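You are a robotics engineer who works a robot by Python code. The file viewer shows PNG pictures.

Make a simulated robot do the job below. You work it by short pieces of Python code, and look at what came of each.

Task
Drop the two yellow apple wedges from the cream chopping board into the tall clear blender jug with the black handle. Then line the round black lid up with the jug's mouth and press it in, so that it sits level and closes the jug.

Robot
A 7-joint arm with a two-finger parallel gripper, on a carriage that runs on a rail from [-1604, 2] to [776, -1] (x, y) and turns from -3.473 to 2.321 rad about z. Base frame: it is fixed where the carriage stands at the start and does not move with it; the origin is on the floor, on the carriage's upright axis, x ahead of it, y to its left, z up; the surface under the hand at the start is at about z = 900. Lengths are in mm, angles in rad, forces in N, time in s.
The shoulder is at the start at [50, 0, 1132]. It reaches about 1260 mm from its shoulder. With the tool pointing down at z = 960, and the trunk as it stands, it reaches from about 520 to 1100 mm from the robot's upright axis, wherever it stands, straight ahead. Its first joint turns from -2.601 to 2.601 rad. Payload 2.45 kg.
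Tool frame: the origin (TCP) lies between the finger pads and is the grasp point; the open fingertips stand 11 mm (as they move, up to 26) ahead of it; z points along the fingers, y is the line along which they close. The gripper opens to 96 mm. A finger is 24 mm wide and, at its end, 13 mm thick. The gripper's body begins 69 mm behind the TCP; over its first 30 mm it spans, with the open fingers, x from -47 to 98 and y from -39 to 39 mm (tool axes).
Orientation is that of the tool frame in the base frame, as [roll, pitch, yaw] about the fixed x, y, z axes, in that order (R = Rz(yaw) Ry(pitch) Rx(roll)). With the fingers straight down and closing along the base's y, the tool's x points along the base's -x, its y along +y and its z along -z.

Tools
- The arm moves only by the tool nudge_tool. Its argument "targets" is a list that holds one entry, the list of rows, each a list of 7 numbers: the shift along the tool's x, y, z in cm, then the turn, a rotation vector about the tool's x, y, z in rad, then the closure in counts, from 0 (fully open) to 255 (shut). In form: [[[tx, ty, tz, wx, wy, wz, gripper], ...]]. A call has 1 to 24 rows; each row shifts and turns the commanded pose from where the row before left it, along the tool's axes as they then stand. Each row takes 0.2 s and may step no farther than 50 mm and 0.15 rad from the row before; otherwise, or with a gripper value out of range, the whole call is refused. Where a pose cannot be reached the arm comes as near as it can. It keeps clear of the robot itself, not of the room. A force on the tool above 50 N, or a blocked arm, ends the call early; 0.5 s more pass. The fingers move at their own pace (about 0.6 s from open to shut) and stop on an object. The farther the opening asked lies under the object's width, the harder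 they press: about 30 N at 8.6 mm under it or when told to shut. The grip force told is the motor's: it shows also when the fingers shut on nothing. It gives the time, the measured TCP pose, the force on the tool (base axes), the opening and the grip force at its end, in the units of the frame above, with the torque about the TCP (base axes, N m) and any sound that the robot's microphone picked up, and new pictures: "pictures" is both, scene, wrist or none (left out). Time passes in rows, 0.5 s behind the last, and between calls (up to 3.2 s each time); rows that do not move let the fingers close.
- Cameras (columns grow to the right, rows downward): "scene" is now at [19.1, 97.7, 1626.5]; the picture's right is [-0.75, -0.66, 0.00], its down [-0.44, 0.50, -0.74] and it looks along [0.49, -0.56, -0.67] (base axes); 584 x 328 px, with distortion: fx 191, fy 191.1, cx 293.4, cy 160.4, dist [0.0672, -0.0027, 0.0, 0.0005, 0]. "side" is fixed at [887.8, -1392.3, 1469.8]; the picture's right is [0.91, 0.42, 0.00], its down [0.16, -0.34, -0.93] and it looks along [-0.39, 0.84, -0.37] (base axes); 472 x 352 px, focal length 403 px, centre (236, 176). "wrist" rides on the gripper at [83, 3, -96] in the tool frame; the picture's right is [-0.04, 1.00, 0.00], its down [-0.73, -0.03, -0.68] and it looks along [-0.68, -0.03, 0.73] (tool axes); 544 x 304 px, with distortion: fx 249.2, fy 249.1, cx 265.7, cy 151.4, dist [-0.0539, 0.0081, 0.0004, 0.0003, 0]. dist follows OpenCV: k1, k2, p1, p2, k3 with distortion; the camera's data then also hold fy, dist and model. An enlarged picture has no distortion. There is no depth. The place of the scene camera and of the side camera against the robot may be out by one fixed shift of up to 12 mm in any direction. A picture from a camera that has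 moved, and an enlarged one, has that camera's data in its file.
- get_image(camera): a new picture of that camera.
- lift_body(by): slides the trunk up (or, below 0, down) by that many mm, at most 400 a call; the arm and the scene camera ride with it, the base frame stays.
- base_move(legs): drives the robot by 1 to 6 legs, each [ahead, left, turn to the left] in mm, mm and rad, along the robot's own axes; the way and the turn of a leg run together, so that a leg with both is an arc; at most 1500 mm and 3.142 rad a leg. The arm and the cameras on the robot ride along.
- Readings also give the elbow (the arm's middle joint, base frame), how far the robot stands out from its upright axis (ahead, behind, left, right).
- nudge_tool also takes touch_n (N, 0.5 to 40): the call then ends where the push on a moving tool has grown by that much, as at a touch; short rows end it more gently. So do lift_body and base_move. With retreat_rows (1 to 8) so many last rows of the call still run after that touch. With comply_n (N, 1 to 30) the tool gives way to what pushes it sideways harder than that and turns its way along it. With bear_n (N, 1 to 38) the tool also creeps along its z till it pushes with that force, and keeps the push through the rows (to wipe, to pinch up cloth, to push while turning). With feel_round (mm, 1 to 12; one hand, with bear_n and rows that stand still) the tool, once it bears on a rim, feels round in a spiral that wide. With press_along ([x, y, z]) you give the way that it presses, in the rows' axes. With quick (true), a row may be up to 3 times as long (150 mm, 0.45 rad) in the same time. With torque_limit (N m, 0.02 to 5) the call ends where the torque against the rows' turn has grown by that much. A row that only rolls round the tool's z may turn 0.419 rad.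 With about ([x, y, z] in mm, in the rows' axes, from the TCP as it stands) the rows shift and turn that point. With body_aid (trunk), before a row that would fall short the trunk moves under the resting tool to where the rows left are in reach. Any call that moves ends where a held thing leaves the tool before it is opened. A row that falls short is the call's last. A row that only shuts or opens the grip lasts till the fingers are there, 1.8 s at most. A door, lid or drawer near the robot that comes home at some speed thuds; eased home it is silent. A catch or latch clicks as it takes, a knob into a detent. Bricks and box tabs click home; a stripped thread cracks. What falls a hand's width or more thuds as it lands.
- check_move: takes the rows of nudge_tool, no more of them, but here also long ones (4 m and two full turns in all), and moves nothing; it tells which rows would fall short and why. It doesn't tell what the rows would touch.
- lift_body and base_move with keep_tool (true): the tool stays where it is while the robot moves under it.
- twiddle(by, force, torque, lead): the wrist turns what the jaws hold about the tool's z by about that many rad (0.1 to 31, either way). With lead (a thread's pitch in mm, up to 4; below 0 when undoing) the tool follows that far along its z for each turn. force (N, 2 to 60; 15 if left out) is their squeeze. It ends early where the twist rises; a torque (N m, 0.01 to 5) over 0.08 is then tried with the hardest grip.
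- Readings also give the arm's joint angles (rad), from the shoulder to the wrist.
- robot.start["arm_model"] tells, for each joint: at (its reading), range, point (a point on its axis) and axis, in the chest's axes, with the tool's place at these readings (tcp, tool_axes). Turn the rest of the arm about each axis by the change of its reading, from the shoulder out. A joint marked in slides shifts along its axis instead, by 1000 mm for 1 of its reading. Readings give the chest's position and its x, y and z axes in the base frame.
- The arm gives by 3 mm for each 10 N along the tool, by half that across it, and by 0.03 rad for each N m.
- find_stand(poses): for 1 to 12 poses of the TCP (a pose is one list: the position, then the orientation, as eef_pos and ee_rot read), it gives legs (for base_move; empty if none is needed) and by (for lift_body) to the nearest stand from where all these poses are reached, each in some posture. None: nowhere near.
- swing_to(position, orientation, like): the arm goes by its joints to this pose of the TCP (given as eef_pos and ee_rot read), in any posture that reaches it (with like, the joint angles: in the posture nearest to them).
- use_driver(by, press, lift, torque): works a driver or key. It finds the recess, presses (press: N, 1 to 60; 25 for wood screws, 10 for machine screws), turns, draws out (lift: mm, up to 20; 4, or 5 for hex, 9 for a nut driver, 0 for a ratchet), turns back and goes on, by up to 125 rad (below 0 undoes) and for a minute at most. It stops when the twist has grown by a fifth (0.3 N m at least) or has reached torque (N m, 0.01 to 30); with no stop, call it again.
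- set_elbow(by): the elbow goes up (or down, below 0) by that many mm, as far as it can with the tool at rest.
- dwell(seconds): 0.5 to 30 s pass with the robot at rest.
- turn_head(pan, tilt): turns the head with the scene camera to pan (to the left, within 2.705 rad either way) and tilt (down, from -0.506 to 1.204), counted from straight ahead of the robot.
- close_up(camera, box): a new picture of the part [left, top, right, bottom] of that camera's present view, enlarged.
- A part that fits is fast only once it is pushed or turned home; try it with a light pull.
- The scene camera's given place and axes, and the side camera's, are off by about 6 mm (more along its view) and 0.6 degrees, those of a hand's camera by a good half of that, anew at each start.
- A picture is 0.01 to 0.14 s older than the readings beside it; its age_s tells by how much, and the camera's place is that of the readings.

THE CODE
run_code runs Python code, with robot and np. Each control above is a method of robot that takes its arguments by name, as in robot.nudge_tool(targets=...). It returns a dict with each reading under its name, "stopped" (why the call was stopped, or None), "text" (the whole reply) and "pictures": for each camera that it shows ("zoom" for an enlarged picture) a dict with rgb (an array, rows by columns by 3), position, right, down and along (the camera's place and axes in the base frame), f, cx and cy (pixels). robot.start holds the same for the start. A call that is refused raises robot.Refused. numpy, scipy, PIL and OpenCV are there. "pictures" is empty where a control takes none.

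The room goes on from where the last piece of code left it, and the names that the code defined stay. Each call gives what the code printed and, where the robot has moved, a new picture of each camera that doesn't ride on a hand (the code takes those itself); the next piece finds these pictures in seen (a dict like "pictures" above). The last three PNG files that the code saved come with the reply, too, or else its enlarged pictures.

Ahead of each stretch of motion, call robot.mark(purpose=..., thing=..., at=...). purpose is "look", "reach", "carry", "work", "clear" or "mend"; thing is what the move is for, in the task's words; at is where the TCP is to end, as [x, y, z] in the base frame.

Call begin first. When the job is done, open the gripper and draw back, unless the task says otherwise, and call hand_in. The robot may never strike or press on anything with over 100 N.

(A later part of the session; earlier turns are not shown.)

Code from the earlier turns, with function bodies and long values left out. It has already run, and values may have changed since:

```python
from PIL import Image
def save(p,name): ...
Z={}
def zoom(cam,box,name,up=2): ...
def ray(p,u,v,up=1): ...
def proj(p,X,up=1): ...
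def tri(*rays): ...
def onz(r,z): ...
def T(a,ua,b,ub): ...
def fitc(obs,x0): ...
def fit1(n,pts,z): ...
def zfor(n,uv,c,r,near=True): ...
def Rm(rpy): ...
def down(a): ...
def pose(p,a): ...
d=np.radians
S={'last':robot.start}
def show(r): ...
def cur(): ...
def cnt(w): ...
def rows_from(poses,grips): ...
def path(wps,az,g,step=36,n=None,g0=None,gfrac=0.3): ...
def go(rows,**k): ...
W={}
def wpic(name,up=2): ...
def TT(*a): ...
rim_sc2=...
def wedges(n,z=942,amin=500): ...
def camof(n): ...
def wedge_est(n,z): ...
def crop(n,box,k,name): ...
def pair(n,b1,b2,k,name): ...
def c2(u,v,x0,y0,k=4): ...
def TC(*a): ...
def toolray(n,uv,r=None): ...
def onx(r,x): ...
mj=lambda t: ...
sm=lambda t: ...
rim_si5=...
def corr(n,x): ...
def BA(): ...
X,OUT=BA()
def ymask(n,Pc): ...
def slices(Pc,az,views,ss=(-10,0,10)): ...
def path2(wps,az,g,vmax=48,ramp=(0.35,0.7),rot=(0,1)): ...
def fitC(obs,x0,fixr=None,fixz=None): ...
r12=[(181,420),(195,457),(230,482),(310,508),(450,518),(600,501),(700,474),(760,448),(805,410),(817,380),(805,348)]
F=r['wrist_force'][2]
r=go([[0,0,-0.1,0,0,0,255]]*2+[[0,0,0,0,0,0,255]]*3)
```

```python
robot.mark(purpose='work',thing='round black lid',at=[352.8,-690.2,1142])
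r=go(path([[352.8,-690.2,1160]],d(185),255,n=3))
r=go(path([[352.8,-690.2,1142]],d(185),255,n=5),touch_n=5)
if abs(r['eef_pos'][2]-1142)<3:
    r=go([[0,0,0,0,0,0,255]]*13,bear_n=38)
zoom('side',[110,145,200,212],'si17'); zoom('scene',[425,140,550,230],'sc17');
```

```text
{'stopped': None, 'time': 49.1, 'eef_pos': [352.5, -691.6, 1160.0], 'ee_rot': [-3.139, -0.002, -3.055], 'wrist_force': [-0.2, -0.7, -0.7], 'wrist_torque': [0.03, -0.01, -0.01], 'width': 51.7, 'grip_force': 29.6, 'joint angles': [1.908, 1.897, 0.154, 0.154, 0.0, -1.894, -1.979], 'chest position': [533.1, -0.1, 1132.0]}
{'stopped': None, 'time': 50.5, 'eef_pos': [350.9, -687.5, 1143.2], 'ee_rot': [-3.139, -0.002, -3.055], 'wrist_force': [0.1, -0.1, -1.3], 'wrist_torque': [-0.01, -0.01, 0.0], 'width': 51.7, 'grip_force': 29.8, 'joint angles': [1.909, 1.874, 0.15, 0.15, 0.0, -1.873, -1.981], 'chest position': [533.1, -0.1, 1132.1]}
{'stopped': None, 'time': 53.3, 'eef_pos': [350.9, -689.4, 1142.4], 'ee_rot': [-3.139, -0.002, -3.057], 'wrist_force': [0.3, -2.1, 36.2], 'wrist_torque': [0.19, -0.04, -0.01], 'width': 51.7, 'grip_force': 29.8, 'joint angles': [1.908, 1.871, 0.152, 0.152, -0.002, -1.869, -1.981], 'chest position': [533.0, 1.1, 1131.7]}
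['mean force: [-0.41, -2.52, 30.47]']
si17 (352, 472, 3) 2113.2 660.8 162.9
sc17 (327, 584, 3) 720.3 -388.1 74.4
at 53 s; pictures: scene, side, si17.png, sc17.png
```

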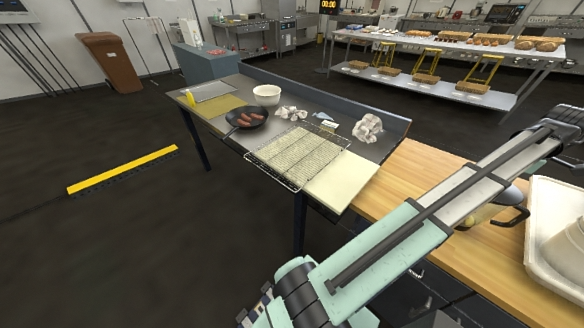

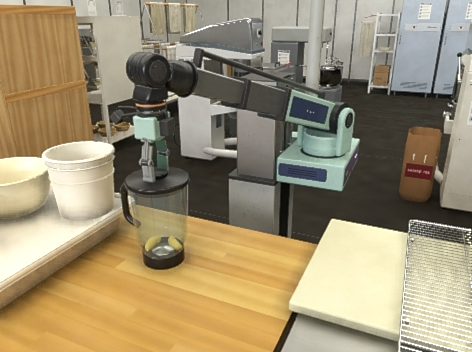

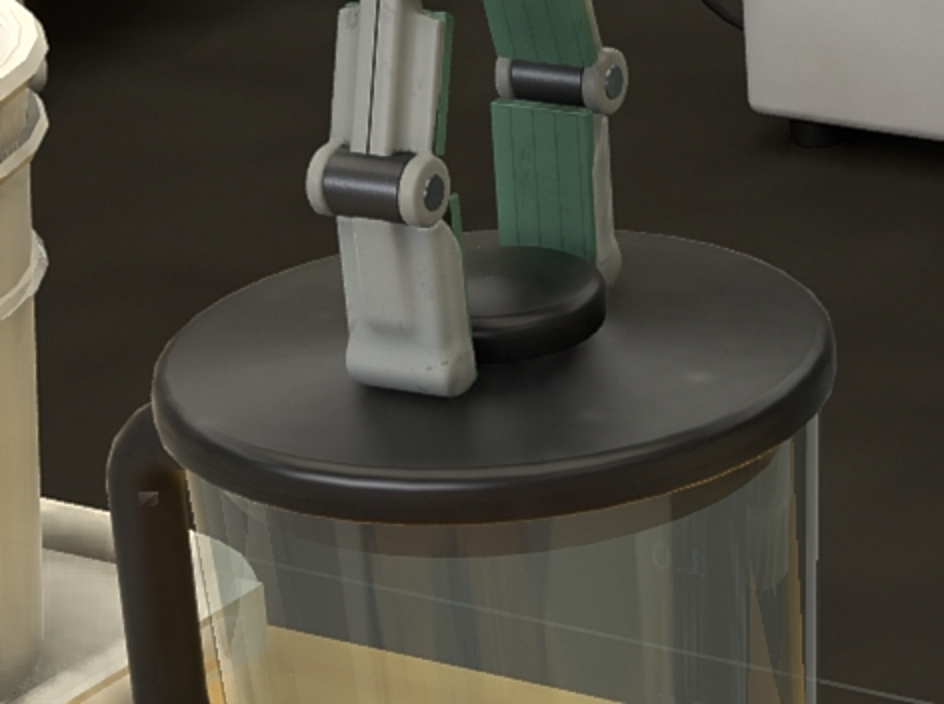

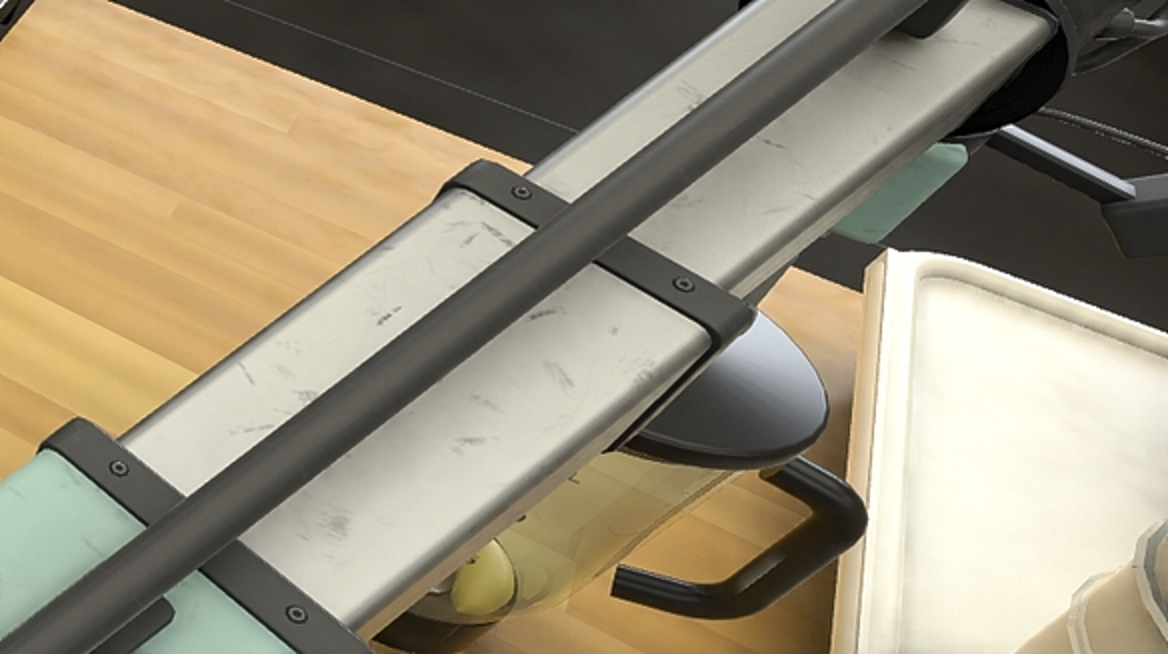

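```python
robot.mark(purpose='work',thing='round black lid',at=[352,-690,1144])
p,R,_=cur(); v=R.T@np.array([0.4,-1.0,17.8])/10/6
r=go([[*map(float,v),0,0,0,255]]*6+[[0,0,0,0,0,0,255]]*3)
zoom('side',[85,140,265,275],'si18'); zoom('side',[110,145,200,212],'si18b');
```

```text
{'stopped': None, 'time': 55.2, 'eef_pos': [352.6, -691.1, 1143.3], 'ee_rot': [-3.139, -0.002, -3.055], 'wrist_force': [0.2, 0.3, -0.9], 'wrist_torque': [0.0, 0.04, 0.02], 'width': 51.7, 'grip_force': 30.2, 'joint angles': [1.908, 1.876, 0.152, 0.152, 0.0, -1.873, -1.981], 'chest position': [531.3, -1.1, 1132.0]}
['mean force: [-0.29, -0.04, -0.68]']
si18 (352, 472, 3) 1050.6 395.1 93.9
si18b (352, 472, 3) 2113.2 660.8 162.9
at 55 s; pictures: scene, side, si18.png, si18b.png
```

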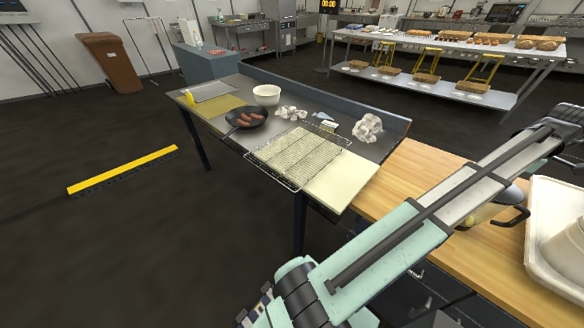

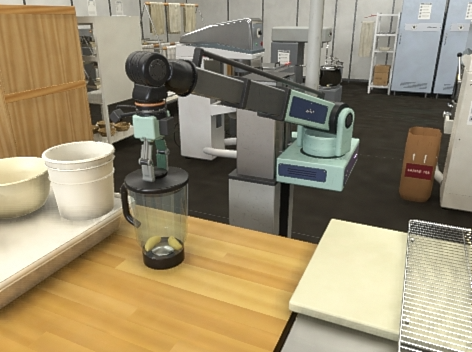

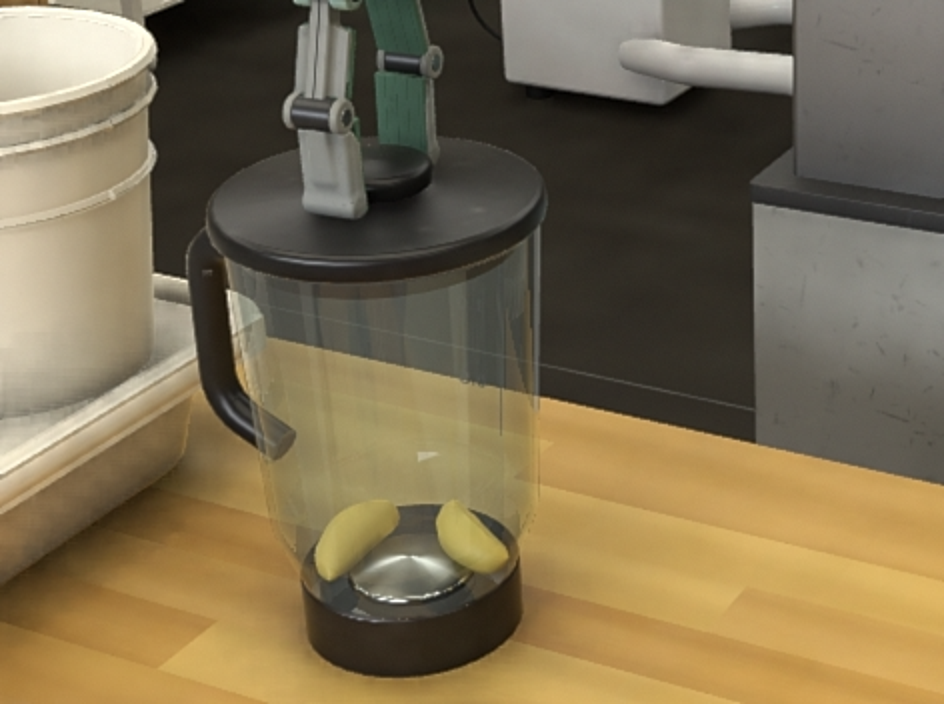

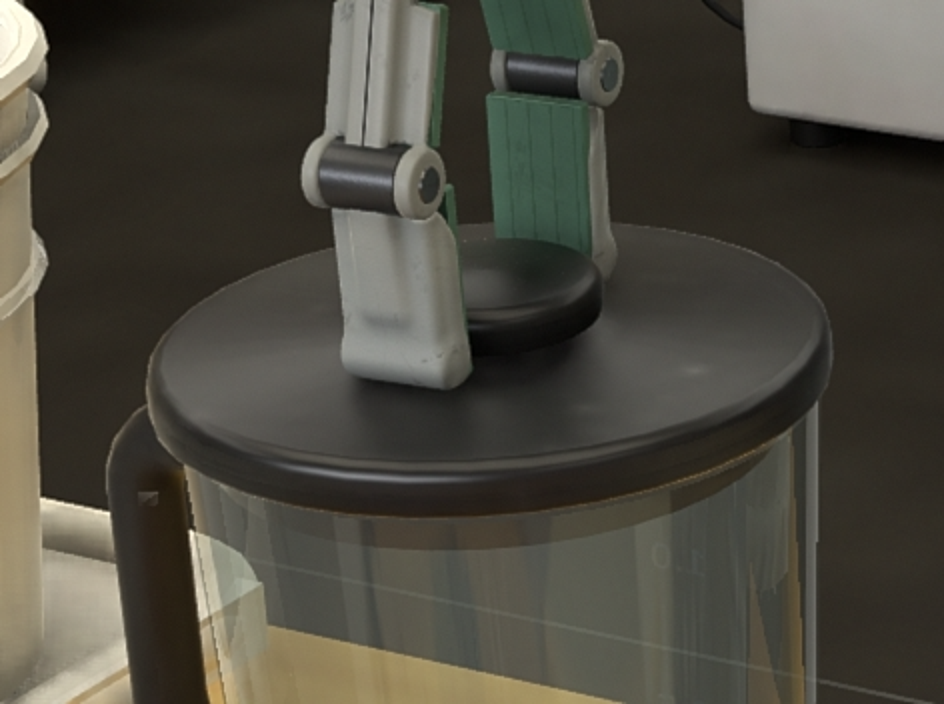

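```python
th=np.linspace(0,2*np.pi,721); cS=corr('si18b',X)
def ext(c,r_,z): u=proj(cS,np.stack([c[0]+r_*np.cos(th),c[1]+r_*np.sin(th),np.full_like(th,z)],1),2); return u[:,0].min(),u[:,0].max()
print('rim',ext((354.7,-691),70.2,1104.3),'seen 177, 821'); print('lid',ext((354.7,-691),73.4,1113)[0],ext((354.7,-691),73.4,1108)[1],'seen 147, 832')
dpx=((ext((354.7,-691),73.4,1113)[0]+ext((354.7,-691),73.4,1108)[1])/2-489.5)+(499-np.mean(ext((354.7,-691),70.2,1104.3))); dl=dpx/4.6; print('shift right mm',dl)
dl=float(np.clip(dl,-2,2))
robot.mark(purpose='work',thing='round black lid',at=[353.5,-690.5,1142])
p,R,_=cur(); v=R.T@np.array([0.91*dl,0.42*dl,-0.6])/10
r=go([[*map(float,v),0,0,0,255],[0,0,0.05,0,0,0,255],[0,0,0.15,0,0,0,255]]+[[0,0,0.3,0,0,0,255]]*4+[[0,0,0,0,0,0,255]]*3)
zoom('side',[110,145,200,212],'si19');
```

```text
rim (np.float64(174.34853522791423), np.float64(822.089067989813)) seen 177, 821
lid 154.87862651243745 835.7876285057208 seen 147, 832
shift right mm 1.437896934829464
{'stopped': None, 'time': 57.3, 'eef_pos': [353.5, -689.5, 1141.0], 'ee_rot': [-3.139, -0.002, -3.055], 'wrist_force': [-0.1, -2.4, 27.7], 'wrist_torque': [0.2, -0.05, -0.01], 'width': 51.7, 'grip_force': 29.4, 'joint angles': [1.906, 1.871, 0.15, 0.15, 0.0, -1.871, -1.977], 'chest position': [532.5, -0.3, 1132.1]}
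['mean force: [0.02, -2.58, 27.7]']
si19 (352, 472, 3) 2113.2 660.8 162.9
at 57 s; pictures: scene, side, si19.png
```

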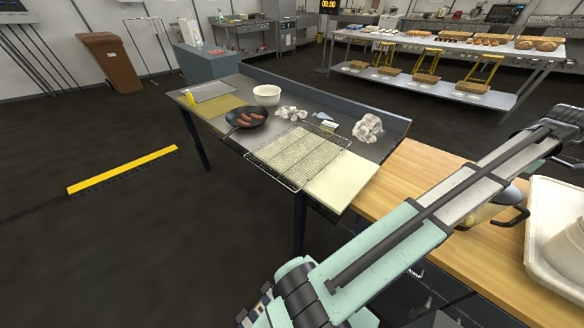

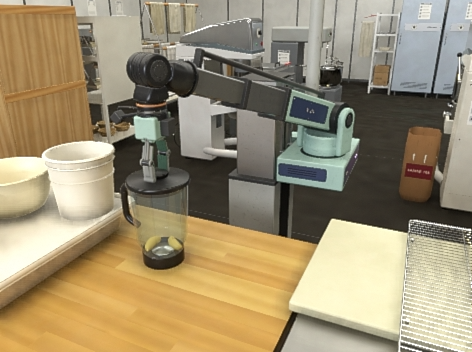

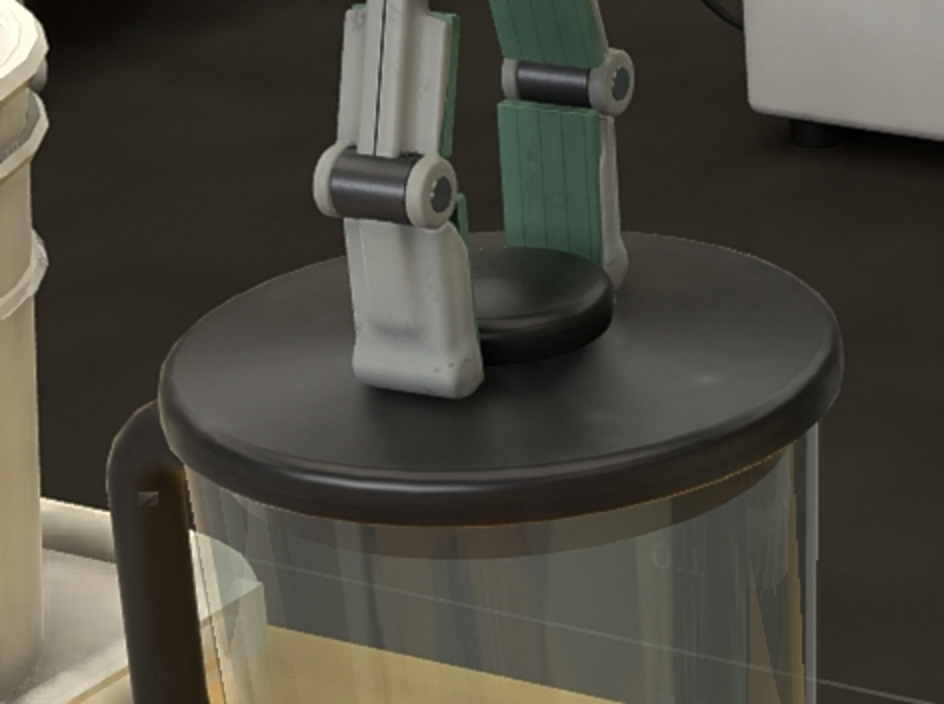

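```python
robot.mark(purpose='clear',thing='round black lid',at=[490,-650,1200])
p,R,_=cur(); v=R.T@np.array([-0.9,-0.5,10.5])/10/3
r=go([[*map(float,v),0,0,0,255]]*3+[[0,0,0,0,0,0,cnt(74)]])
if r['width']>65:
    rows,pp=path2([[355,-689,1175],[390,-680,1198],[490,-650,1200]],d(185),0,vmax=36)
    c_=robot.check_move(targets=[rows]); print(c_['text'])
    if 'every row' in c_['text']: go(rows)
zoom('side',[110,145,200,212],'si20'); zoom('scene',[425,160,550,235],'sc20'); zoom('side',[85,140,265,275],'si20b');
```

```text
{'stopped': None, 'time': 58.6, 'eef_pos': [352.8, -690.4, 1139.9], 'ee_rot': [-3.141, 0.0, -3.046], 'wrist_force': [1.2, 0.2, -0.4], 'wrist_torque': [0.02, 0.01, 0.02], 'width': 74.9, 'grip_force': 0.0, 'joint angles': [1.908, 1.871, 0.15, 0.15, 0.0, -1.869, -1.988], 'chest position': [532.2, 0.1, 1132.3]}
every row is in reach
{'stopped': None, 'time': 60.9, 'eef_pos': [489.5, -650.5, 1201.2], 'ee_rot': [-3.139, -0.003, -3.053], 'wrist_force': [0.2, 0.8, -0.4], 'wrist_torque': [-0.01, 0.01, -0.02], 'width': 95.8, 'grip_force': 0.0, 'joint angles': [1.728, 1.981, 0.127, 0.127, -0.002, -1.979, -1.801], 'chest position': [532.3, 0.2, 1132.4]}
si20 (352, 472, 3) 2113.2 660.8 162.9
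sc20 (327, 584, 3) 866.5 -526.2 1.7
si20b (352, 472, 3) 1050.6 395.1 93.9
at 61 s; pictures: scene, side, si20.png, sc20.png, si20b.png
```

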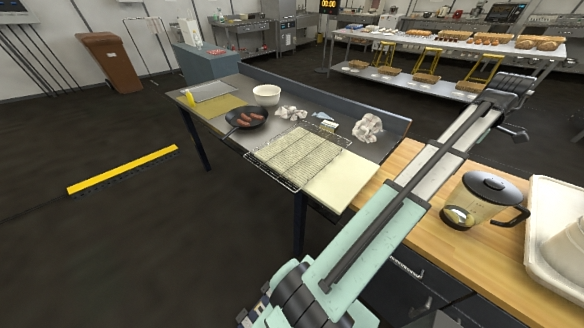

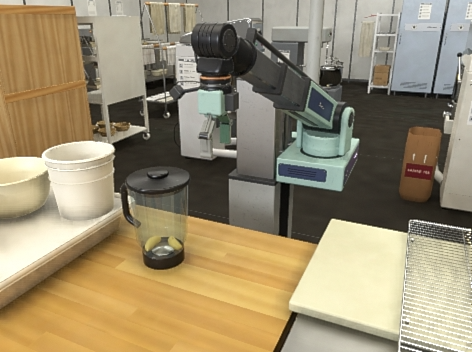

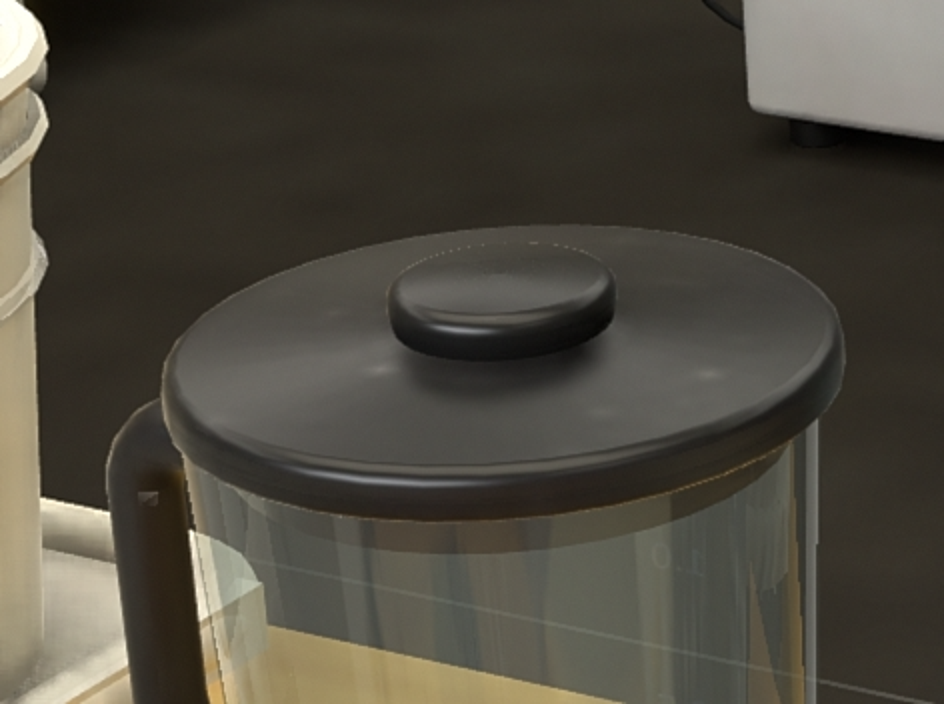

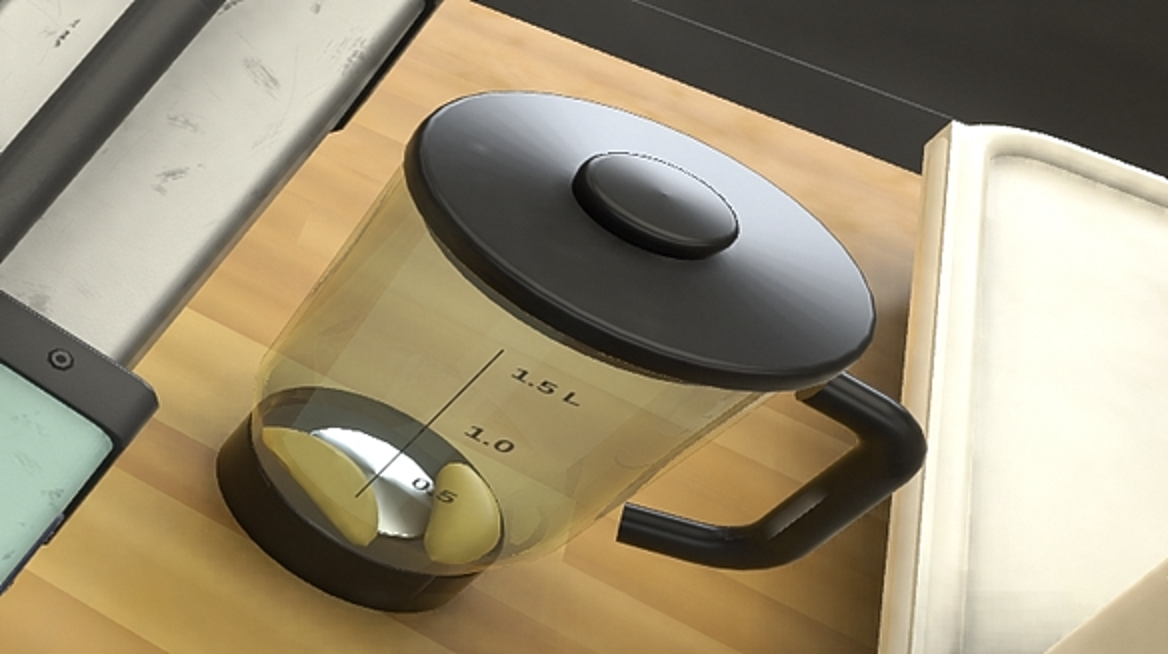

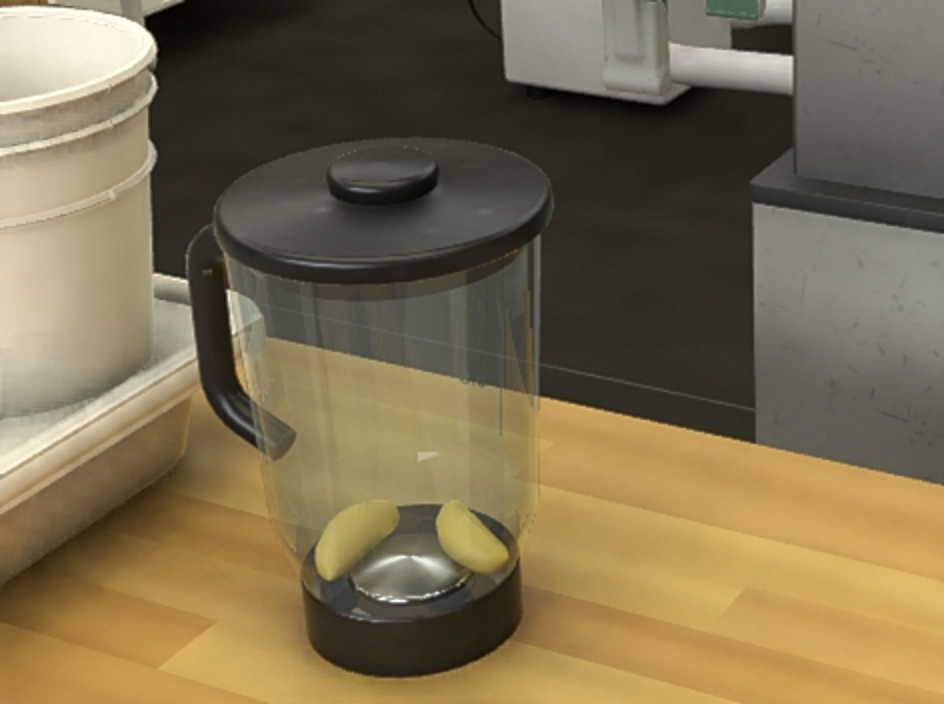

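```python
print('knob',TC(('si20',(501,275)),('sc20',(665,194))),'expected z',936.1-910+1104.3)
top_si=[(180,340),(230,297),(320,256),(440,232),(580,225),(700,236),(790,269),(832,305)]
top_sc=[(425,120),(460,98),(520,91),(600,102),(690,136),(770,182),(840,246),(871,295)]
fl_si=[(172,440),(215,482),(280,507),(360,519),(450,521),(560,511),(670,489),(770,449),(835,400)]
fl_sc=[(410,195),(440,245),(500,297),(570,339),(650,371),(730,388),(790,390)]
print('top',fitC([('si20',top_si),('sc20',top_sc)],[355,-691,1115,73]))
print('flange',fitC([('si20',fl_si),('sc20',fl_sc)],[355,-691,1104,73],fixr=73.2))
print('rim',fitC([('si12',r12),('si5',rim_si5),('sc2_j',rim_sc2)],[355,-691,1104,69]))
print('handle now/before',TC(('sc20',(622,523)),('si20b',(283,443))),TC(('sc2_j',(704,528)),('si6',(283,443))))
wpic('w20'); 
a=np.asarray(Z['si19']['rgb']).astype(np.uint8); b=np.asarray(Z['si20']['rgb']).astype(np.uint8)
g=lambda x:np.clip(x.mean(2)*1.8,0,255).astype(np.uint8)
Image.fromarray(np.dstack([g(a),g(b),g(b)])).resize((1180,880),Image.BICUBIC).save('diff.png')
zoom('scene',[455,163,533,213],'sc21');
```

```text
knob (array([ 353.4, -687.1, 1130.1]), [0.6, 0.6]) expected z 1130.4
top (array([ 353.8, -687.3, 1115. ,   72.2]), np.float64(0.57))
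flange (array([ 353.3, -687.4, 1103.6,   73. ]), np.float64(0.78))
rim (array([ 354.6, -691.1, 1104. ,   68.6]), np.float64(0.67))
handle now/before (array([ 282.2, -687.4,  973.9]), [0.1, 0.1]) (array([ 282.3, -687.5,  973.9]), [0.0, 0.0])
sc21 (327, 584, 3) 1307.7 -990.6 -16.3
at 61 s; pictures: w20.png, diff.png, sc21.png
```

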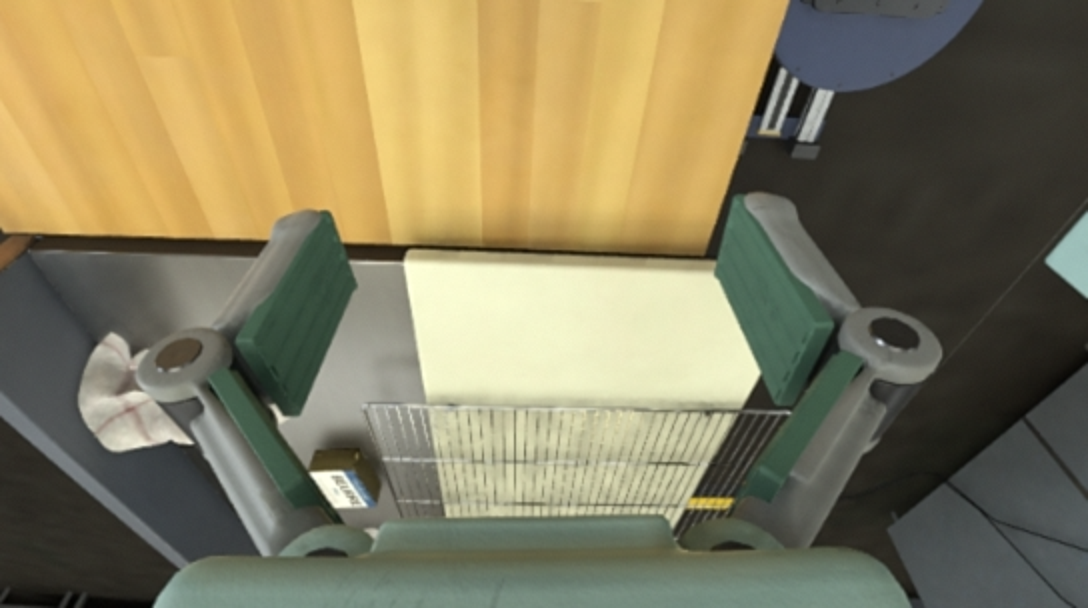

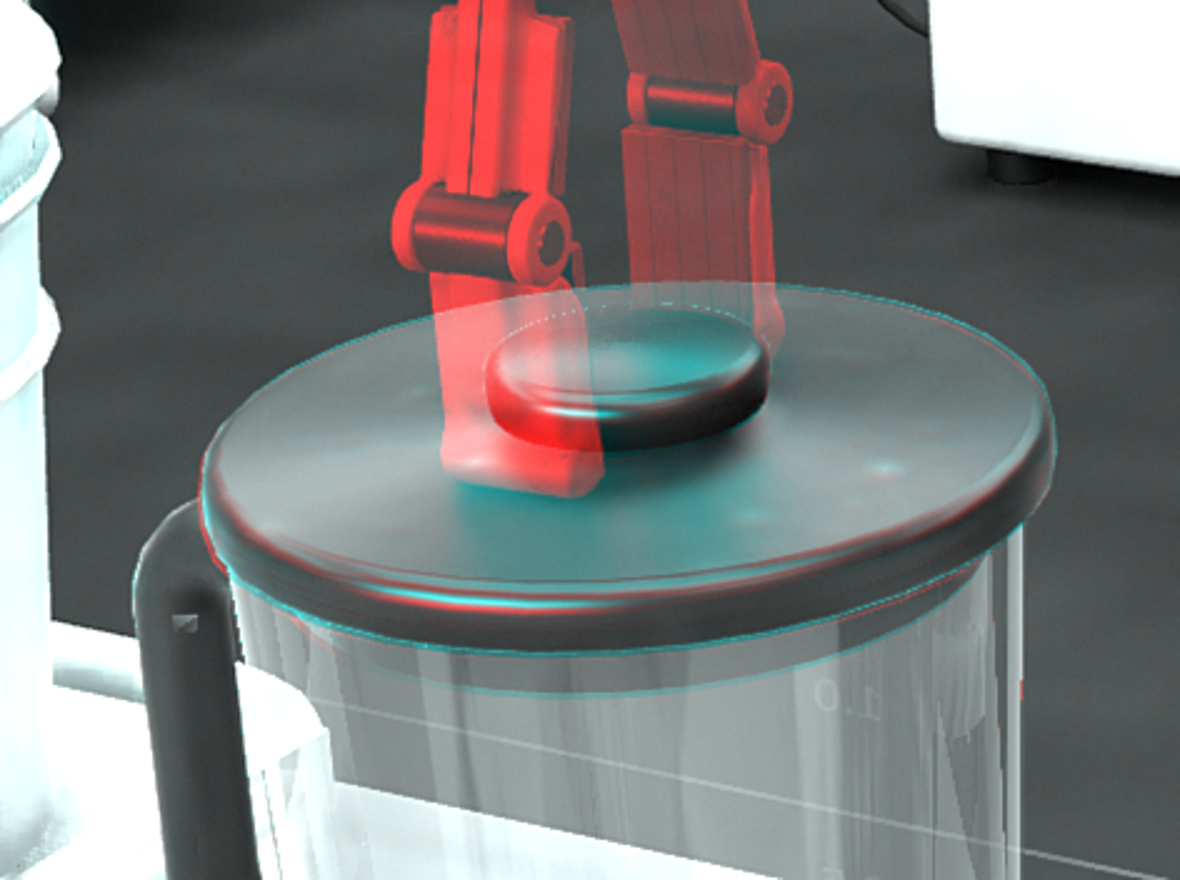

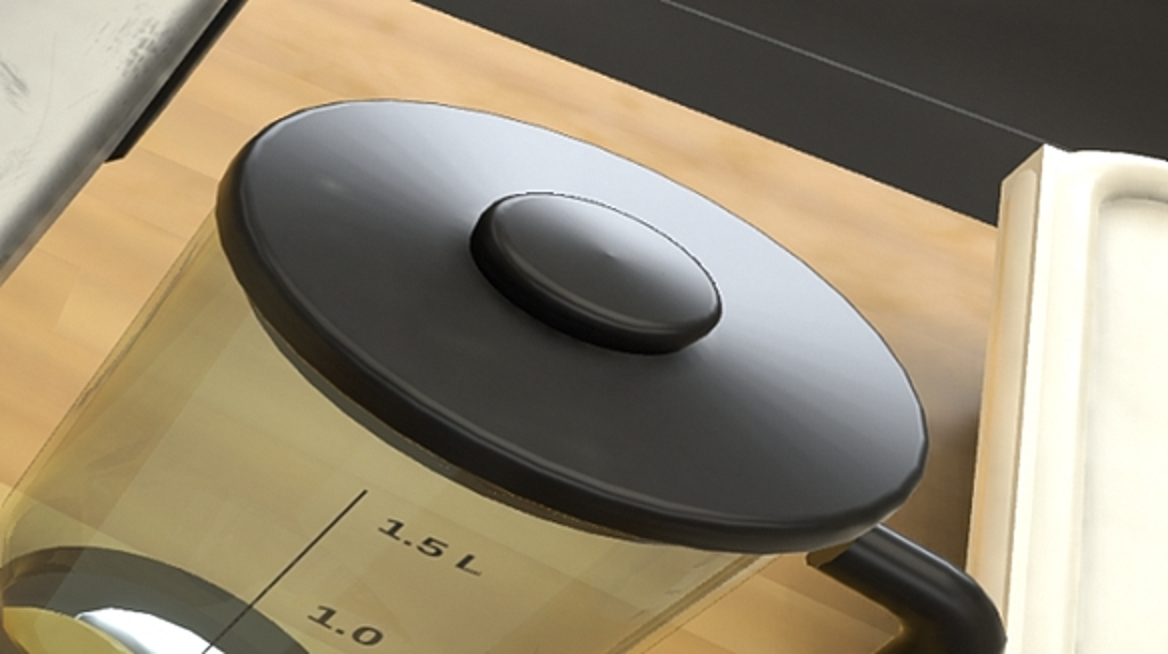

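```python
robot.mark(purpose='mend',thing='round black lid',at=[354,-690.5,1145])
rows,pp=path2([[395,-680,1194],[358,-689.5,1175],[354,-690.5,1153]],d(192),cnt(72),vmax=34)
c_=robot.check_move(targets=[rows]); print(c_['text'])
r=go(rows); wpic('w22');
```

```text
every row is in reach
{'stopped': None, 'time': 63.0, 'eef_pos': [354.0, -688.2, 1151.9], 'ee_rot': [3.138, 0.01, -2.94], 'wrist_force': [0.1, 0.2, -0.3], 'wrist_torque': [-0.01, -0.01, -0.02], 'width': 71.5, 'grip_force': 0.0, 'joint angles': [1.908, 1.887, 0.152, 0.152, 0.009, -1.894, -2.094], 'chest position': [532.3, 0.2, 1132.5]}
at 63 s; pictures: scene, side, w22.png
```

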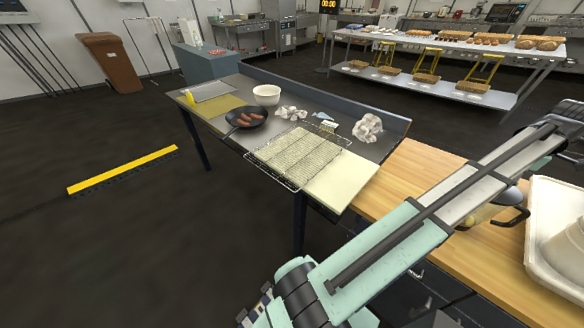

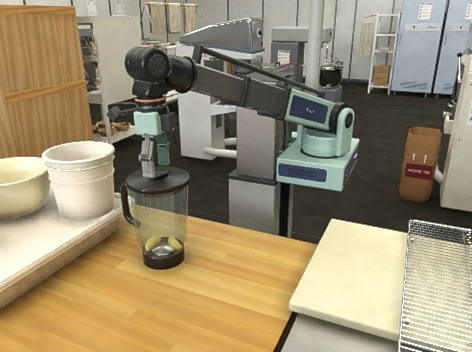

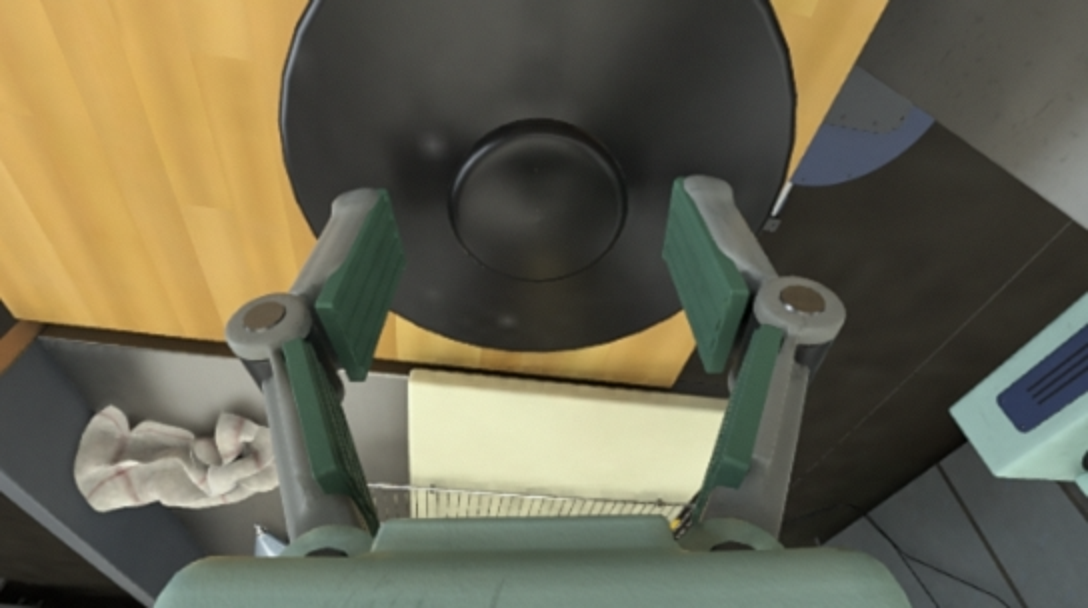

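```python
l22=[(308,3),(286,62),(278,120),(287,180),(312,232),(410,321),(470,345),(540,352),(610,343),(670,317),(785,195),(797,110),(790,55),(771,3)]
print(fitC([('w22',l22)],[355,-691,1115,73],fixz=1114.7))
r=go(path([[354,-690,1144.8]],d(192),cnt(72),n=2)+[[0,0,0,0,0,0,255]])
wpic('w23'); zoom('side',[110,145,200,212],'si23'); zoom('scene',[455,163,533,213],'sc23');
```

```text
(array([ 352.4, -687.1, 1115. ,   73.2]), np.float64(0.46))
{'stopped': None, 'time': 64.8, 'eef_pos': [354.6, -689.7, 1144.8], 'ee_rot': [-3.136, -0.002, -2.929], 'wrist_force': [-0.1, -0.2, 2.1], 'wrist_torque': [0.05, -0.02, 0.05], 'width': 51.8, 'grip_force': 29.4, 'joint angles': [1.906, 1.878, 0.15, 0.15, 0.0, -1.873, -2.101], 'chest position': [532.3, 0.3, 1132.5]}
si23 (352, 472, 3) 2113.2 660.8 162.9
sc23 (327, 584, 3) 1307.7 -990.6 -16.3
at 65 s; pictures: scene, side, w23.png, si23.png, sc23.png
```

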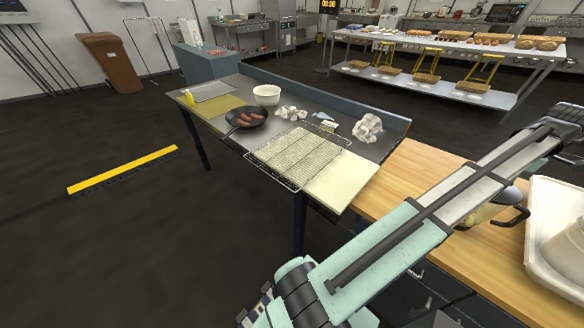

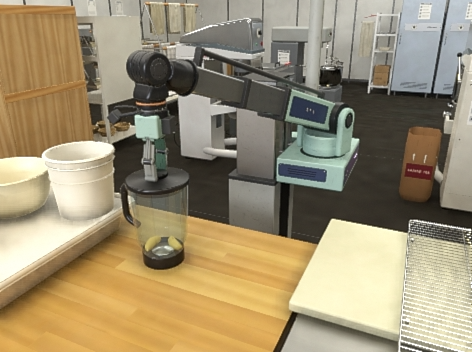

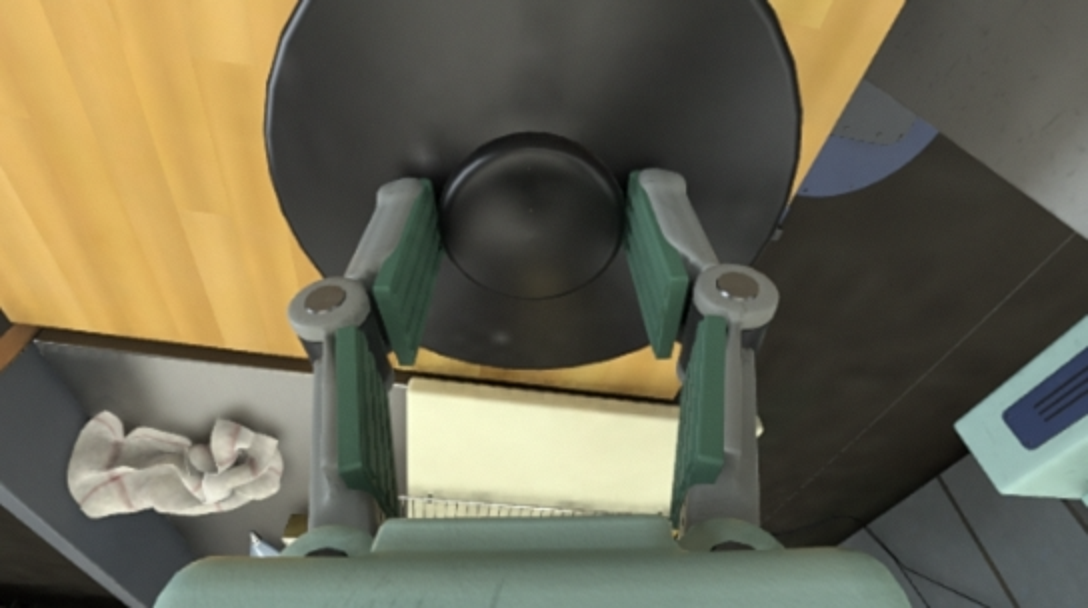

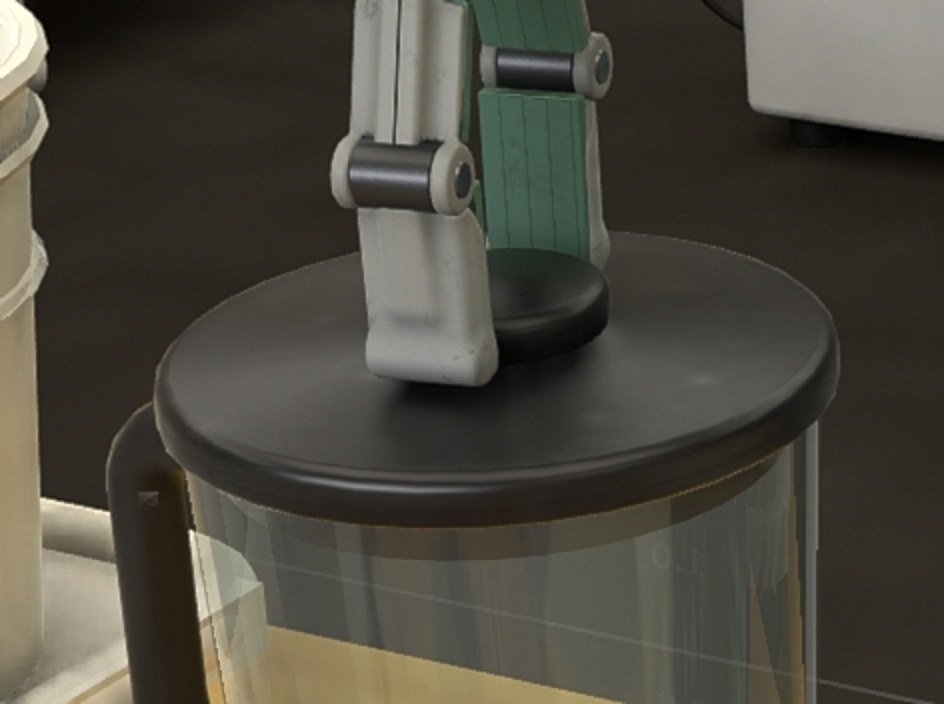

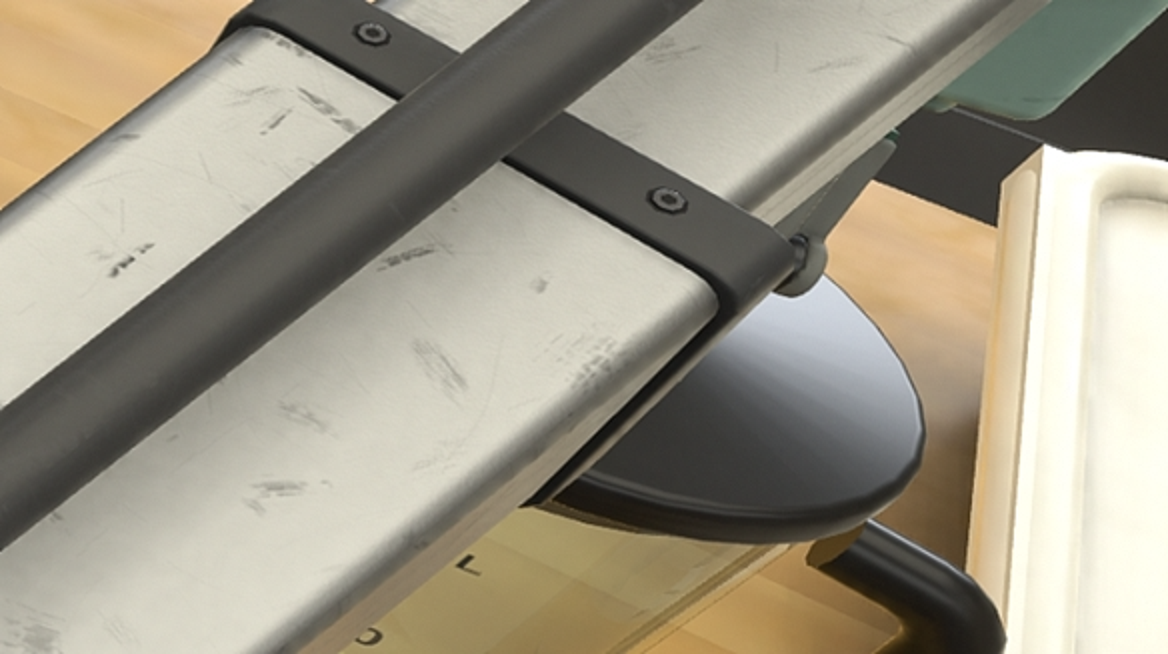

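```python
robot.mark(purpose='work',thing='round black lid',at=[354.5,-690,1144.5])
z0=S['last']['eef_pos'][2]
r=go([[0,0,0.27,0,0,0,255]]*3+[[0,0,0,0,0,0,255]]*2)
slip=max(0,z0-r['eef_pos'][2]-0.5)
robot.mark(purpose='clear',thing='round black lid',at=[490,-650,1200])
r=go([[0,0,-(8.4-slip)/30,0,0,0,255]]*3+[[0,0,0,0,0,0,255]]+[[0,0,0,0,0,0,cnt(74)]])
if r['width']>65:
    rows,pp=path2([[355,-689,1175],[390,-680,1198],[490,-650,1200]],d(192),0,vmax=36)
    go(rows)
zoom('side',[110,145,200,212],'si24'); zoom('scene',[425,160,550,235],'sc24'); zoom('side',[85,140,265,275],'si24b');
```

```text
{'stopped': None, 'time': 65.9, 'eef_pos': [354.6, -689.7, 1144.7], 'ee_rot': [-3.136, -0.002, -2.929], 'wrist_force': [-0.1, 0.2, 20.7], 'wrist_torque': [0.07, -0.01, -0.03], 'width': 51.8, 'grip_force': 29.9, 'joint angles': [1.906, 1.874, 0.152, 0.152, 0.0, -1.871, -2.101], 'chest position': [531.8, -0.0, 1131.5]}
['mean force: [0.37, -0.76, 20.46]']
{'stopped': None, 'time': 67.2, 'eef_pos': [354.0, -690.8, 1144.1], 'ee_rot': [-3.136, -0.002, -2.929], 'wrist_force': [0.6, -0.4, -0.6], 'wrist_torque': [0.0, 0.01, 0.0], 'width': 74.2, 'grip_force': 0.1, 'joint angles': [1.906, 1.876, 0.15, 0.15, 0.0, -1.871, -2.101], 'chest position': [532.9, 0.0, 1133.1]}
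['mean force: [0.36, 0.25, 1.44]']
{'stopped': None, 'time': 69.1, 'eef_pos': [491.1, -651.0, 1199.6], 'ee_rot': [3.136, -0.003, -2.932], 'wrist_force': [-0.3, 0.0, 0.2], 'wrist_torque': [-0.02, -0.03, 0.01], 'width': 96.1, 'grip_force': 0.0, 'joint angles': [1.723, 1.979, 0.129, 0.129, -0.007, -1.983, -1.922], 'chest position': [532.9, -0.1, 1133.1]}
si24 (352, 472, 3) 2113.2 660.8 162.9
sc24 (327, 584, 3) 866.5 -526.2 1.7
si24b (352, 472, 3) 1050.6 395.1 93.9
at 69 s; pictures: scene, side, si24.png, sc24.png, si24b.png
```

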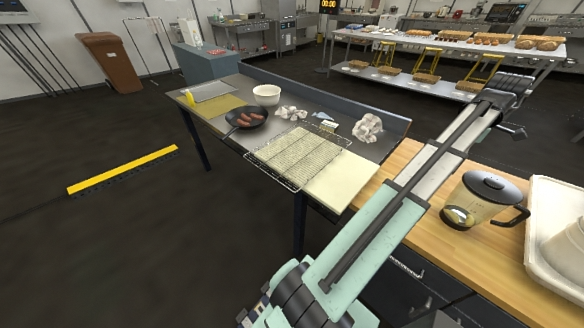

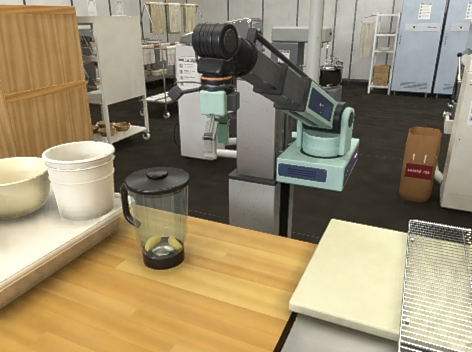

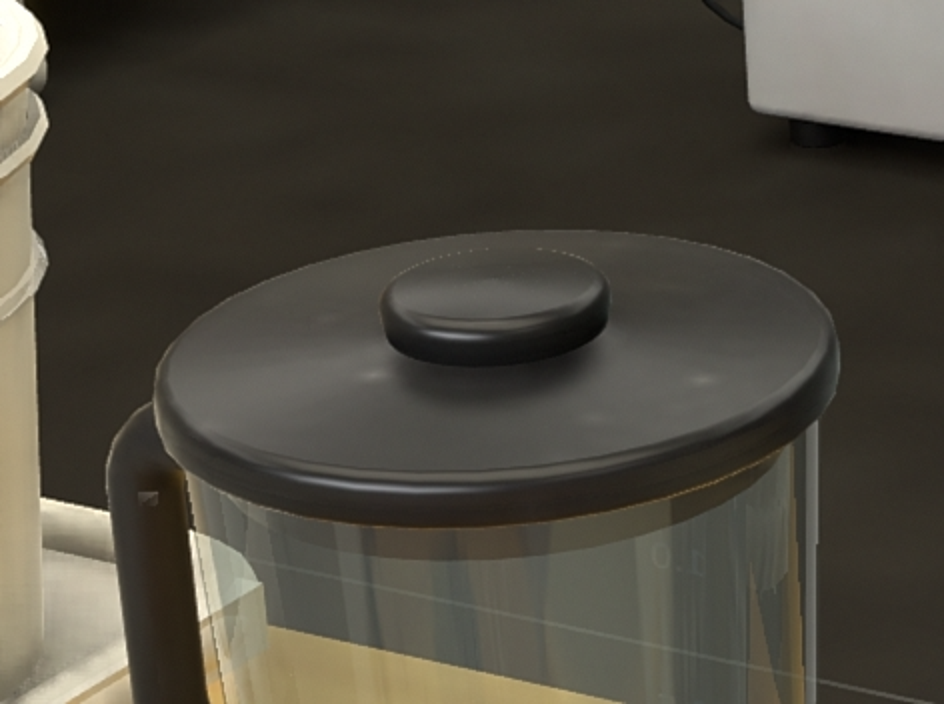

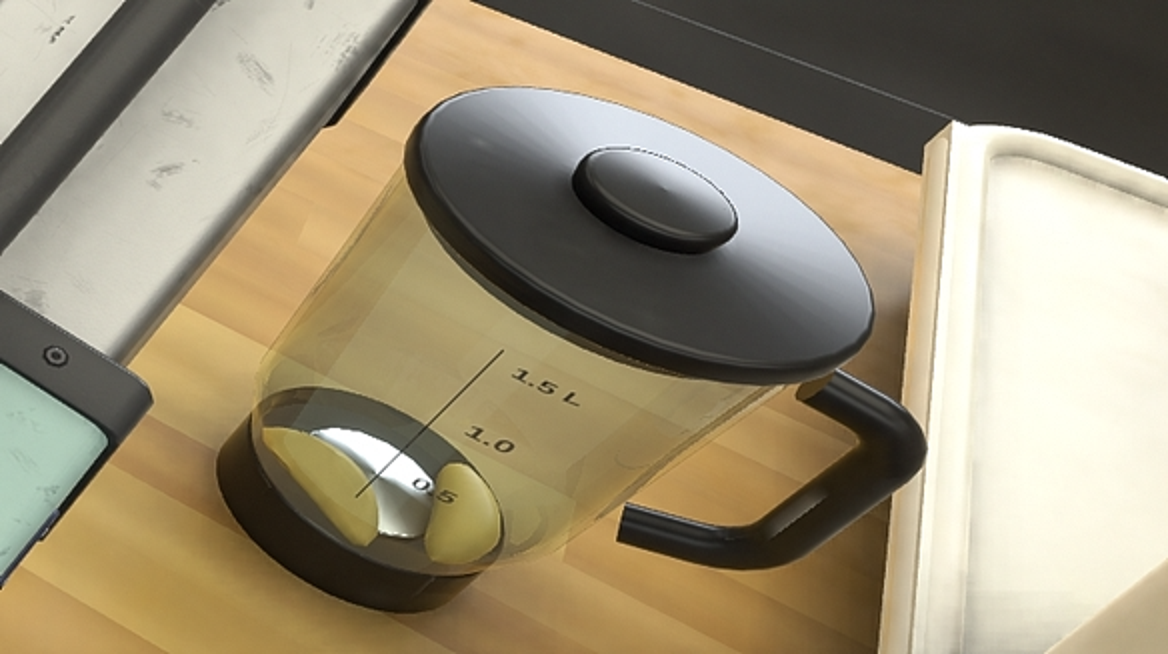

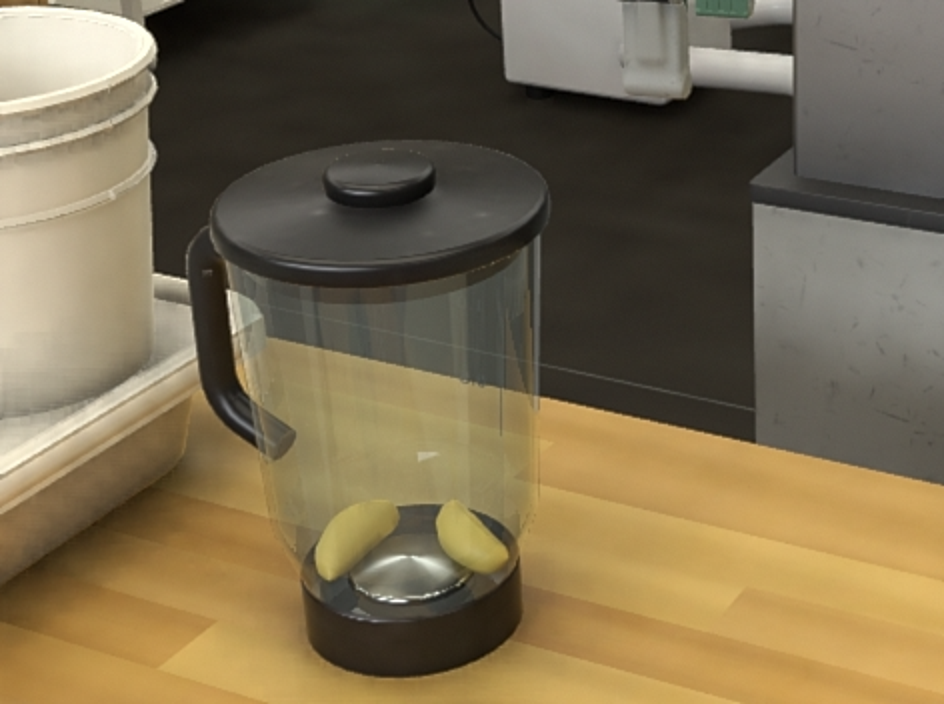

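```python
print('knob',TC(('si24',(495,281)),('sc24',(665,189))),'jug axis (354.6,-691.1), seated knob z 1130.4')
```

```text
knob (array([ 353.8, -690.3, 1130. ]), [0.8, 0.8]) jug axis (354.6,-691.1), seated knob z 1130.4
at 69 s; pictures: none, as the robot has not moved
```

Request:
hand_in()

```text
Handed in.
```

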